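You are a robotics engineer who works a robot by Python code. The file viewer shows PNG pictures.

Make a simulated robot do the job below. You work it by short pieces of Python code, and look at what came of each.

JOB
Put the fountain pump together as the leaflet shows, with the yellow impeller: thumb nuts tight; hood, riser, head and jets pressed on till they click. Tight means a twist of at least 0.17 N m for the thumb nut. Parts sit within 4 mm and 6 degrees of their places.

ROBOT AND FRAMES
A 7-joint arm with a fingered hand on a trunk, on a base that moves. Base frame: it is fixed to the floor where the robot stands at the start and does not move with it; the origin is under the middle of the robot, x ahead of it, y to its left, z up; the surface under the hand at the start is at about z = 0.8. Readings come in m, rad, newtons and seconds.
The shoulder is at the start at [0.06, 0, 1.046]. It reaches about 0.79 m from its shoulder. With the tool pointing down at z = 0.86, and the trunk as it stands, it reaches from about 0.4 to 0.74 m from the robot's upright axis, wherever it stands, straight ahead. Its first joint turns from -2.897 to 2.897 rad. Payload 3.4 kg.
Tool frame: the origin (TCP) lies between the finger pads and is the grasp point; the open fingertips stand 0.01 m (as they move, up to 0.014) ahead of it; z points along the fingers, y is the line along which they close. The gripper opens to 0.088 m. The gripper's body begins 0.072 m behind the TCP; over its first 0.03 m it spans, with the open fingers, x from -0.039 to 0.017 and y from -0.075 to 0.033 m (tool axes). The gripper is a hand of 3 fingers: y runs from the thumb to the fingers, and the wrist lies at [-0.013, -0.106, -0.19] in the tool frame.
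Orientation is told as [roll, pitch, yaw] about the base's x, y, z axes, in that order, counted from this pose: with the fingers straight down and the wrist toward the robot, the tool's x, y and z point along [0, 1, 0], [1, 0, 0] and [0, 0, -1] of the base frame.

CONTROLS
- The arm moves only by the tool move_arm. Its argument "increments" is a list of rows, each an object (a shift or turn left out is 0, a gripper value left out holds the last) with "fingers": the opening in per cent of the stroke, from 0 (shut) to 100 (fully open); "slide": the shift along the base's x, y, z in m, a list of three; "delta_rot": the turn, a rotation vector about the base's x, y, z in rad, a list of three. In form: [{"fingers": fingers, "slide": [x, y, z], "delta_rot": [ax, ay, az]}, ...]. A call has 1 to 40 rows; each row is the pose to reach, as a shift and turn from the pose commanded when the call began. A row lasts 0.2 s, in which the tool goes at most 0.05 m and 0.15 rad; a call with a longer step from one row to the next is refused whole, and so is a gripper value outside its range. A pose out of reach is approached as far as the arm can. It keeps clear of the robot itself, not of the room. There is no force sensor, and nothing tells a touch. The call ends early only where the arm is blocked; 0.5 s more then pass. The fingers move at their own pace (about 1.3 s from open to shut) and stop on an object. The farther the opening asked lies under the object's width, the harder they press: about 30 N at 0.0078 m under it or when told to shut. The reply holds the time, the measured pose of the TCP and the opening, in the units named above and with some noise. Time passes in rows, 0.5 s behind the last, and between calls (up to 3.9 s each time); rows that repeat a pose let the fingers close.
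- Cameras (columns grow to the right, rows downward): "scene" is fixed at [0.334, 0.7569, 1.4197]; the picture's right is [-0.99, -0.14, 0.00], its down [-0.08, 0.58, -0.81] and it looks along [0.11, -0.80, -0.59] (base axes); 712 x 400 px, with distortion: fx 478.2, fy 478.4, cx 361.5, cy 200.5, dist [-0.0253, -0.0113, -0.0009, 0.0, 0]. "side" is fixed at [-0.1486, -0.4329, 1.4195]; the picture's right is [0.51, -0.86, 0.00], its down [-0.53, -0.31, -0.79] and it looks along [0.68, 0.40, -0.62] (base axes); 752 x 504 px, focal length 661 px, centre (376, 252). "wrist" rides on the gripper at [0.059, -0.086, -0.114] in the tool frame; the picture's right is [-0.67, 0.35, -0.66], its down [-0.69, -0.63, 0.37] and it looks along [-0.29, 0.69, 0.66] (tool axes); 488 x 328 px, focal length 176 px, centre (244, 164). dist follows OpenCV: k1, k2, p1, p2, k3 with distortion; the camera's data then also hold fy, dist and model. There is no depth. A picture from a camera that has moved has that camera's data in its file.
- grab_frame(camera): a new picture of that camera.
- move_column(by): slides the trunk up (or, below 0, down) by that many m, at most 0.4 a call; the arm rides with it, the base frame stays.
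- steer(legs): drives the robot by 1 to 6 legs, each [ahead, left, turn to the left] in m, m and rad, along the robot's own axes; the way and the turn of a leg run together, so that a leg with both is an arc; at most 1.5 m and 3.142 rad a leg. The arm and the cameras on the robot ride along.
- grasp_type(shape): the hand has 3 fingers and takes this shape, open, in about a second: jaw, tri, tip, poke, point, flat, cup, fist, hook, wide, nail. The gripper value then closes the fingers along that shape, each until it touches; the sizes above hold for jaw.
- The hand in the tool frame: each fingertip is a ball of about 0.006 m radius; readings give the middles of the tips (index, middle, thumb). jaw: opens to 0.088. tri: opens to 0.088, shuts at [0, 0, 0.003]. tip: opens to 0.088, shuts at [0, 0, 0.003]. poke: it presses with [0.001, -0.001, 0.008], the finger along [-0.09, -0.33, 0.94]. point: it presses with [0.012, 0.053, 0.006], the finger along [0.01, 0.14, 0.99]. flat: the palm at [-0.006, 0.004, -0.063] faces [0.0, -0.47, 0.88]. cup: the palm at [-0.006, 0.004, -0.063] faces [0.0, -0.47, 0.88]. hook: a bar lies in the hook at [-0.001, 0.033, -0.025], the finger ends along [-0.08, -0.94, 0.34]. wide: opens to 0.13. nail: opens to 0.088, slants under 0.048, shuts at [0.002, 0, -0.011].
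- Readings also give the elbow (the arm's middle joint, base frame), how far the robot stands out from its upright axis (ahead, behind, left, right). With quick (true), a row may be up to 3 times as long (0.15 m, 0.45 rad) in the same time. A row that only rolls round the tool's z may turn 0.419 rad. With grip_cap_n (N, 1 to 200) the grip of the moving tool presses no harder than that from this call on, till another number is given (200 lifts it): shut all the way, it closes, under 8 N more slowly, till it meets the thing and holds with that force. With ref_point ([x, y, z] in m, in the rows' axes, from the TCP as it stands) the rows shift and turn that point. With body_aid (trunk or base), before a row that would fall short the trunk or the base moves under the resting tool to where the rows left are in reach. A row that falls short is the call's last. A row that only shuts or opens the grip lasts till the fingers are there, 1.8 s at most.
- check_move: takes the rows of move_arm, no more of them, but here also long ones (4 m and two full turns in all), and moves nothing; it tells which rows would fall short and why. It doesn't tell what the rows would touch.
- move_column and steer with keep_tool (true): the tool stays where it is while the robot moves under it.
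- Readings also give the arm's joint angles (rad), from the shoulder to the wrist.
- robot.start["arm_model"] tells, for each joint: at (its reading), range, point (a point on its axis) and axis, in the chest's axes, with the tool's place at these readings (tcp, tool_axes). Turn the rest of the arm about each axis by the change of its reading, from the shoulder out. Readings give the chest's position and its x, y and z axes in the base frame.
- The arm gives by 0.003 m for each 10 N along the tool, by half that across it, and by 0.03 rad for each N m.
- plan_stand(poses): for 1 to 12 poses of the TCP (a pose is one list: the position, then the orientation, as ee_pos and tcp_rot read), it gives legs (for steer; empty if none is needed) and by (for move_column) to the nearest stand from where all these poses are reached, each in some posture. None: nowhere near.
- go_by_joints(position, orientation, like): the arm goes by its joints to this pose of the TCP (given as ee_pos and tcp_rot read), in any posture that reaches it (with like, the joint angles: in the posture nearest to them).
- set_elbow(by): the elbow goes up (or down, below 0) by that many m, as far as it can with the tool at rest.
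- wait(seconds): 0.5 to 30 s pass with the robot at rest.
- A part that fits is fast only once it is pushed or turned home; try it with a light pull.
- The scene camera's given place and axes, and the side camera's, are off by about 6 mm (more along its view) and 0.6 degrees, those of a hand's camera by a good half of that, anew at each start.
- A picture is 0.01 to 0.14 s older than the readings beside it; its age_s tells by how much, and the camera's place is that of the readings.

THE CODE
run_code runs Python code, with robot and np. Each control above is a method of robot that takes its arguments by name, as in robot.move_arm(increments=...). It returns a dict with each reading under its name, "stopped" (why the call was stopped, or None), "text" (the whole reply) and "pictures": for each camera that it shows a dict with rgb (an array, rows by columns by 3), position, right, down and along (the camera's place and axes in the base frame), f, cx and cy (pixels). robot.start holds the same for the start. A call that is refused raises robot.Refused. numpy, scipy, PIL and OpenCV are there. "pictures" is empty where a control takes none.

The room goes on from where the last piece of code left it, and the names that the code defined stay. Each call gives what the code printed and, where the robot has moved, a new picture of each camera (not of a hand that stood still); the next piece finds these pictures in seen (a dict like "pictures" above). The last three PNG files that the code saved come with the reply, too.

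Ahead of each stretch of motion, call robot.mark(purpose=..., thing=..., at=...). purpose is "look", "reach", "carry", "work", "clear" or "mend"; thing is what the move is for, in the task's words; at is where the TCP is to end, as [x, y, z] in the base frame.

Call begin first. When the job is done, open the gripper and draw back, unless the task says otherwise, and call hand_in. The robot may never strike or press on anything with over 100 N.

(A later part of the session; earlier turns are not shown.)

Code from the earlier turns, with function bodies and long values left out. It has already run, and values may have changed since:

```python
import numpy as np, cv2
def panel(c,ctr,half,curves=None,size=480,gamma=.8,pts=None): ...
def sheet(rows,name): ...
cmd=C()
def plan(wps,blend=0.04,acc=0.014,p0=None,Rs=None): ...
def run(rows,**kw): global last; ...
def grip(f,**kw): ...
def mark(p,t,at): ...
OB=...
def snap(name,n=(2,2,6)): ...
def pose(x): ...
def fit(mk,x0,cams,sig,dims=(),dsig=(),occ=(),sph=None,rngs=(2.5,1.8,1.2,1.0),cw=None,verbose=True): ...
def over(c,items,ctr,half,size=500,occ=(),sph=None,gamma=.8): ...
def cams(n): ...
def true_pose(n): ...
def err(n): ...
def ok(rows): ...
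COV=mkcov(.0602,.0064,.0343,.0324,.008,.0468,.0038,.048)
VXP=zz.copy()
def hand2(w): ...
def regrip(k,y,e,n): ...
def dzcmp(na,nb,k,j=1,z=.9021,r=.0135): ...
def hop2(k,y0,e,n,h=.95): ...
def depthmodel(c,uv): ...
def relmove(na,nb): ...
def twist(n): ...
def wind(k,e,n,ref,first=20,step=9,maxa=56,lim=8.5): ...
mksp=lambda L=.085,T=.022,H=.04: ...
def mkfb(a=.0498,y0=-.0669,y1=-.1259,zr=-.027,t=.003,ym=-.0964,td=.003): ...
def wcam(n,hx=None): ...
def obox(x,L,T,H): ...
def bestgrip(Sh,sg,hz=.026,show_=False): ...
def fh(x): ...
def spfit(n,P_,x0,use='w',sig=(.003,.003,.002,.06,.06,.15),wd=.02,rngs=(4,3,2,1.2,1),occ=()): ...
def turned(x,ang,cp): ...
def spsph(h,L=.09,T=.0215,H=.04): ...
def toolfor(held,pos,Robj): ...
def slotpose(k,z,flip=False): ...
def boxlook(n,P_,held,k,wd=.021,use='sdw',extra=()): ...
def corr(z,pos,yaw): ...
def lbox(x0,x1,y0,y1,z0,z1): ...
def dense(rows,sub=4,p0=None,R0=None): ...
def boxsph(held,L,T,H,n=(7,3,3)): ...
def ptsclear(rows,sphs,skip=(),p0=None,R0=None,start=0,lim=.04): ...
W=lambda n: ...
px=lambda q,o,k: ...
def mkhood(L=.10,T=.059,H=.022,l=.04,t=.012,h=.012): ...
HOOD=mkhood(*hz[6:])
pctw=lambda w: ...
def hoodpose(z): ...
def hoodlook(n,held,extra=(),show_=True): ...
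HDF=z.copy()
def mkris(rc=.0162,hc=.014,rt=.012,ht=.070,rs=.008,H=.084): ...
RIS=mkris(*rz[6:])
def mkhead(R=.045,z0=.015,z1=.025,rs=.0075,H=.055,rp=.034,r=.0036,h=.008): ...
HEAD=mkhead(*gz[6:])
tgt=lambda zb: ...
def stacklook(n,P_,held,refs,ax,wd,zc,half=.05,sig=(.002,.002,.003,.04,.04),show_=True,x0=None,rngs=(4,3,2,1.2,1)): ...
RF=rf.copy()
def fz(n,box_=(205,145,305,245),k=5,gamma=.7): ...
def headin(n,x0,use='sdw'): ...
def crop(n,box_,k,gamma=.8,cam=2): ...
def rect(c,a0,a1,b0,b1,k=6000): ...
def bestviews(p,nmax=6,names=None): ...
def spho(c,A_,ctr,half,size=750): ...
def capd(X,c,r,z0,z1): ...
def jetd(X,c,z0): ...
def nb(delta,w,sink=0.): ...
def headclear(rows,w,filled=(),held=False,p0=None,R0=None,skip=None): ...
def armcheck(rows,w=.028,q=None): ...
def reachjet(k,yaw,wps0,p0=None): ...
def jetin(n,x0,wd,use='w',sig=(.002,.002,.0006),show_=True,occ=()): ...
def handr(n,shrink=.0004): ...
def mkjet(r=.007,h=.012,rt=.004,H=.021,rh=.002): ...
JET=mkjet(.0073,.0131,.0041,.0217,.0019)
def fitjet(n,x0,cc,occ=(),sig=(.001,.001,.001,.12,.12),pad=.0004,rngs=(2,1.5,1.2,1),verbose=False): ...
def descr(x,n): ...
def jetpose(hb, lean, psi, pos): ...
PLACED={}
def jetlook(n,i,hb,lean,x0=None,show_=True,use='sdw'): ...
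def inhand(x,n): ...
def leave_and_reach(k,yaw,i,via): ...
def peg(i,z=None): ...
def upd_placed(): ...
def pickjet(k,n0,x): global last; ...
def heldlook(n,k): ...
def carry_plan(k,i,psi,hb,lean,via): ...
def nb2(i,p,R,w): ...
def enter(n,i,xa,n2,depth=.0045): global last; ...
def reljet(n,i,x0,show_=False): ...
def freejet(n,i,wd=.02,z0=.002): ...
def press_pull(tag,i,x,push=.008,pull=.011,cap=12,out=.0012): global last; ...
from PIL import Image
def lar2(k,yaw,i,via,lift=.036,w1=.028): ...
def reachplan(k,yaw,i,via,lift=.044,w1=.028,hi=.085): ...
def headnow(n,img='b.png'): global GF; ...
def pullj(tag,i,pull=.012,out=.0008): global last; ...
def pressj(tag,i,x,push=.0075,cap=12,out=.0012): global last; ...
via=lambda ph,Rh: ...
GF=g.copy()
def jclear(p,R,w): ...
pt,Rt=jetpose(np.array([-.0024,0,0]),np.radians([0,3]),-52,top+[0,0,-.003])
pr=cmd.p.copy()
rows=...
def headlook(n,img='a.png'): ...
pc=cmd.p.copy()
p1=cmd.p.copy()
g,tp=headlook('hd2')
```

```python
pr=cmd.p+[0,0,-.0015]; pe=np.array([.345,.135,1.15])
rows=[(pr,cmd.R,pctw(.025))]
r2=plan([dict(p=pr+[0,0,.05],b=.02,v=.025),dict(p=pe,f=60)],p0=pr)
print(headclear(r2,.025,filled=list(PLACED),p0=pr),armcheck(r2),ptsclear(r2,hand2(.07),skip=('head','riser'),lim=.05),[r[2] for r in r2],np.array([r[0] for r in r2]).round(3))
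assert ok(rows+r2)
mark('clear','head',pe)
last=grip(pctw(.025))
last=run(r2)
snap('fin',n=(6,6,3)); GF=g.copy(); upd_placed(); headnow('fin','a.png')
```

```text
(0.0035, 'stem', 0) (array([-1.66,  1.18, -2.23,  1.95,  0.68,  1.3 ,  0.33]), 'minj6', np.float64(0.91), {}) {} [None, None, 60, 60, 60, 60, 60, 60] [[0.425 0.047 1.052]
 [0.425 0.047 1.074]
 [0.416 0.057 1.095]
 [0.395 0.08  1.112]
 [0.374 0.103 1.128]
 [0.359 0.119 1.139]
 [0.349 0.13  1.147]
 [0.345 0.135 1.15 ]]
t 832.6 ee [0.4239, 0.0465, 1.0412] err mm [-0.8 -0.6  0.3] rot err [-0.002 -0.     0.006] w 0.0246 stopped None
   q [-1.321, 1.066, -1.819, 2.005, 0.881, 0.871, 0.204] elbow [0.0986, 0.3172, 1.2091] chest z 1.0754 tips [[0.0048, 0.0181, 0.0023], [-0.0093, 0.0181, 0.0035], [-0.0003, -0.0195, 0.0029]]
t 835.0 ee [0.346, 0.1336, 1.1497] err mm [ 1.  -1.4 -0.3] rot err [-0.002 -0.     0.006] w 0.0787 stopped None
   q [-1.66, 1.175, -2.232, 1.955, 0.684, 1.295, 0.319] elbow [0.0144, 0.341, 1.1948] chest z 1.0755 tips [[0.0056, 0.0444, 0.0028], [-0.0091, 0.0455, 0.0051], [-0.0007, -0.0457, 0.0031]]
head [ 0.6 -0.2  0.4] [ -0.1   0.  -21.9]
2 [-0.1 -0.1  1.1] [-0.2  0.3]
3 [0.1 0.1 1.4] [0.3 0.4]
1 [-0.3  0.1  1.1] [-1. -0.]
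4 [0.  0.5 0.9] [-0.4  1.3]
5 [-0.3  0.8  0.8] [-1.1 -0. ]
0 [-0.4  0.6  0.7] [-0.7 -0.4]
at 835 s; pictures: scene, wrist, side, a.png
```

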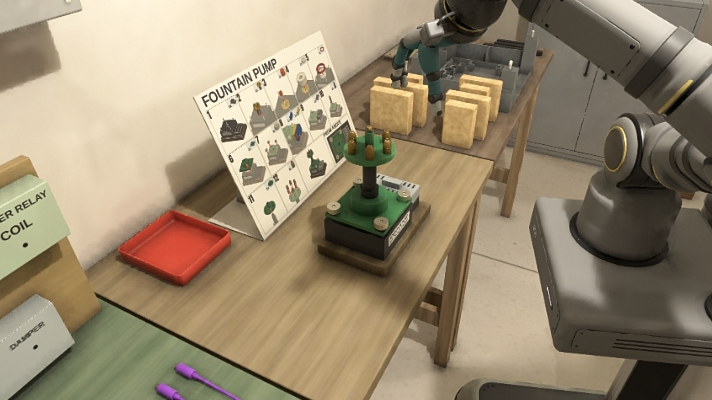

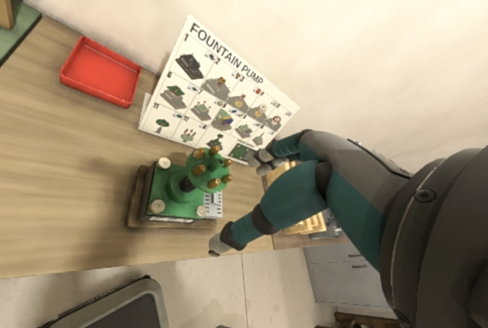

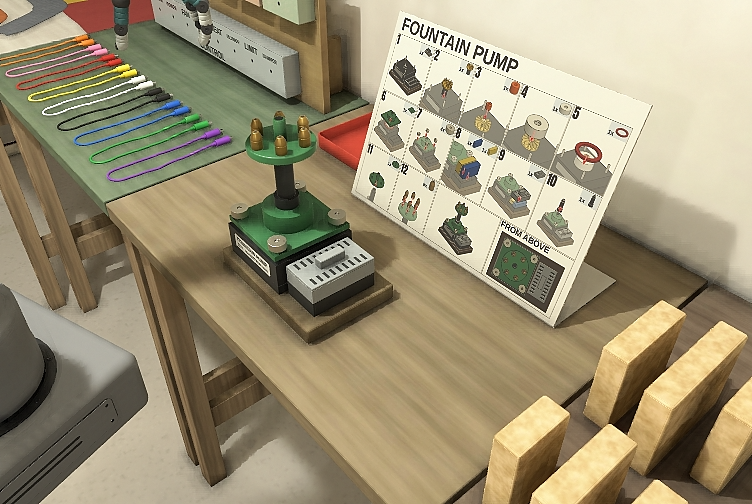

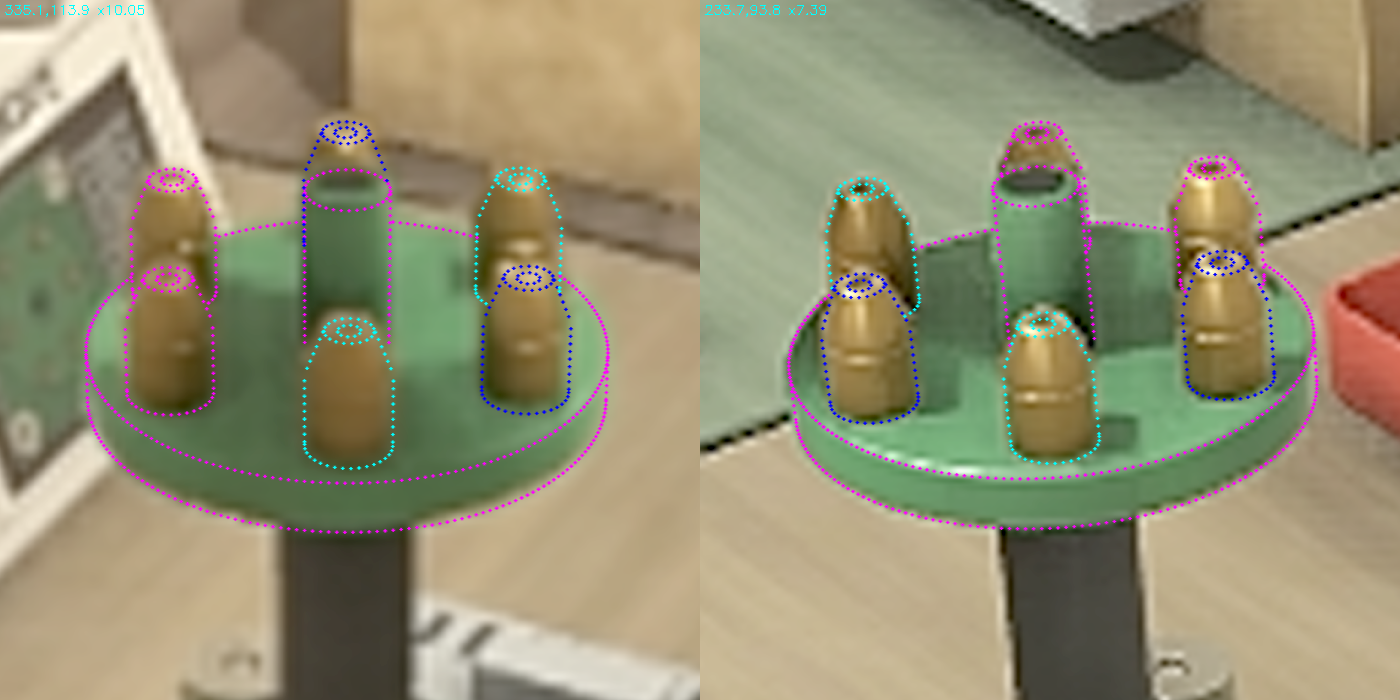

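```python
print(OB['imp2'])
s,d,w=cams('fin')
st=robot.start['pictures']
a=np.vstack([np.hstack([st['scene']['rgb'],np.asarray(s['rgb']).astype(np.uint8)])])
b=np.hstack([st['side']['rgb'],np.asarray(d['rgb']).astype(np.uint8)])
Wd=max(a.shape[1],b.shape[1]); pad=lambda im:np.pad(im,((0,0),(0,Wd-im.shape[1]),(0,0)))
Image.fromarray(np.vstack([pad(a),pad(b)]).astype(np.uint8)).save('c.png')
h=fit(HOOD,HDF,[s,d],[.002,.002,.002,.03,.03,.03],occ=[(COV,VXP),(RIS,RF),(HEAD,GF)],rngs=(2.5,1.5,1.2,1),verbose=False); print('hood',((h[:3]-HDF[:3])*1e3).round(1),np.degrees(h[3:6]-HDF[3:6]).round(1))
cv=fit(COV,VXP,[s,d],[.002,.002,.002,.03,.03,.03],occ=[(RIS,RF),(HEAD,GF),(HOOD,HDF)],rngs=(2.5,1.5,1.2,1),verbose=False); print('cover',((cv[:3]-VXP[:3])*1e3).round(1),np.degrees(cv[3:6]-VXP[3:6]).round(1))
sheet([[panel(c,[.41,.02,.92],.15,size=750,gamma=.8) for c in (s,d)]],'b.png')
im=Image.fromarray(np.asarray(d['rgb']).astype(np.uint8)).crop((350,10,660,330)).resize((1240,1280),Image.LANCZOS); im.save('a.png')
```

```text
(array([ 0.7398, -0.1988,  0.8285]), array([0.024, 0.024, 0.026]), array([[ 0.9455,  0.3256,  0.    ],
       [-0.3256,  0.9455,  0.    ],
       [ 0.    ,  0.    ,  1.    ]]))
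hood [-0.5 -0.4  0.5] [-0.6  0.2  0.2]
cover [-0.4 -0.1  0.1] [-0.3  0.  -0. ]
at 835 s; pictures: c.png, b.png, a.png
```

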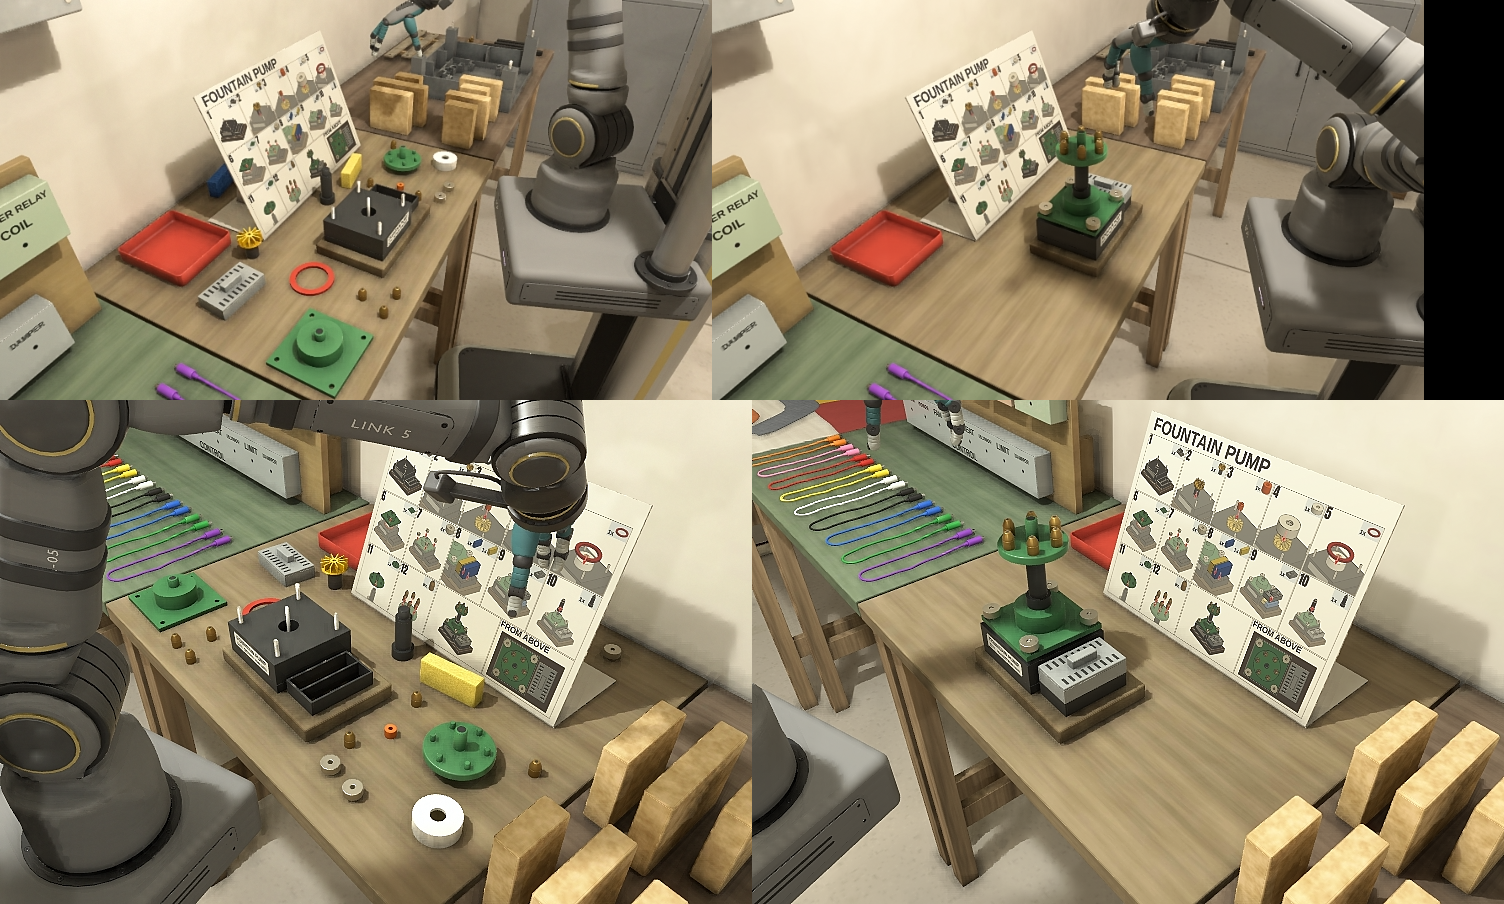

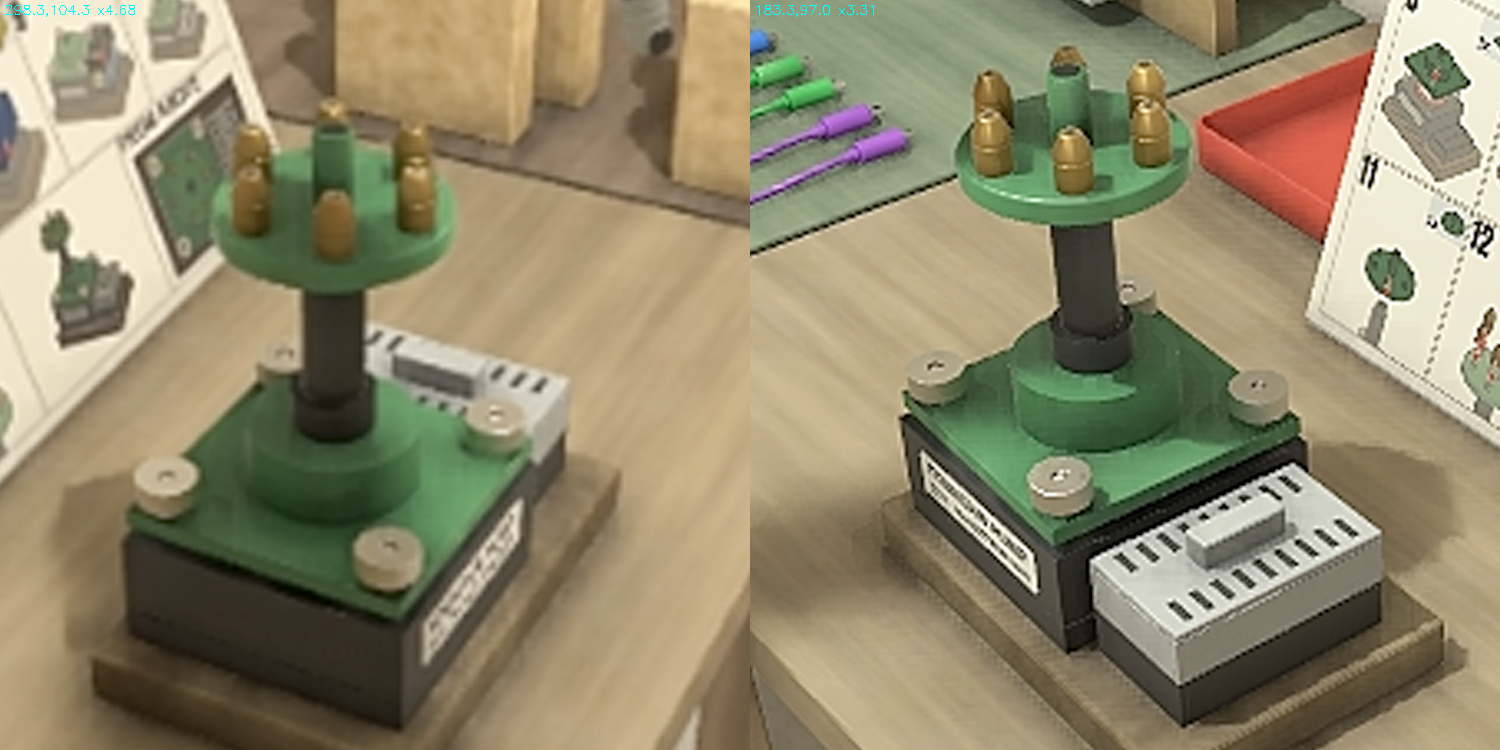

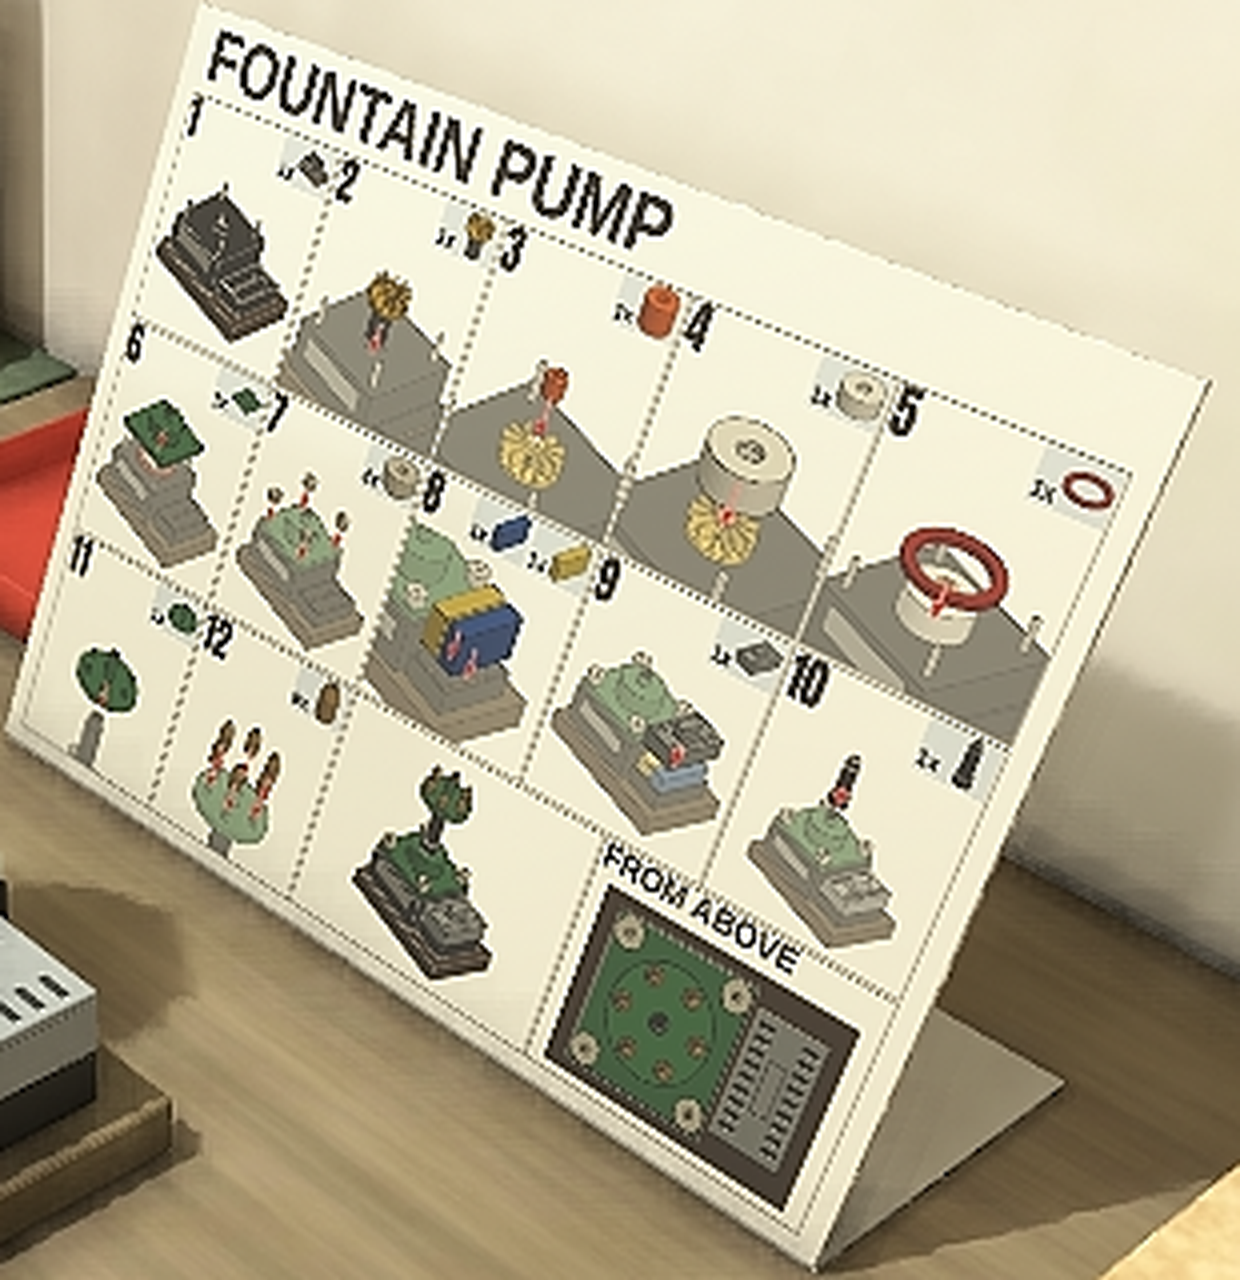

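Request:
hand_in()

```text
Handed in.
```

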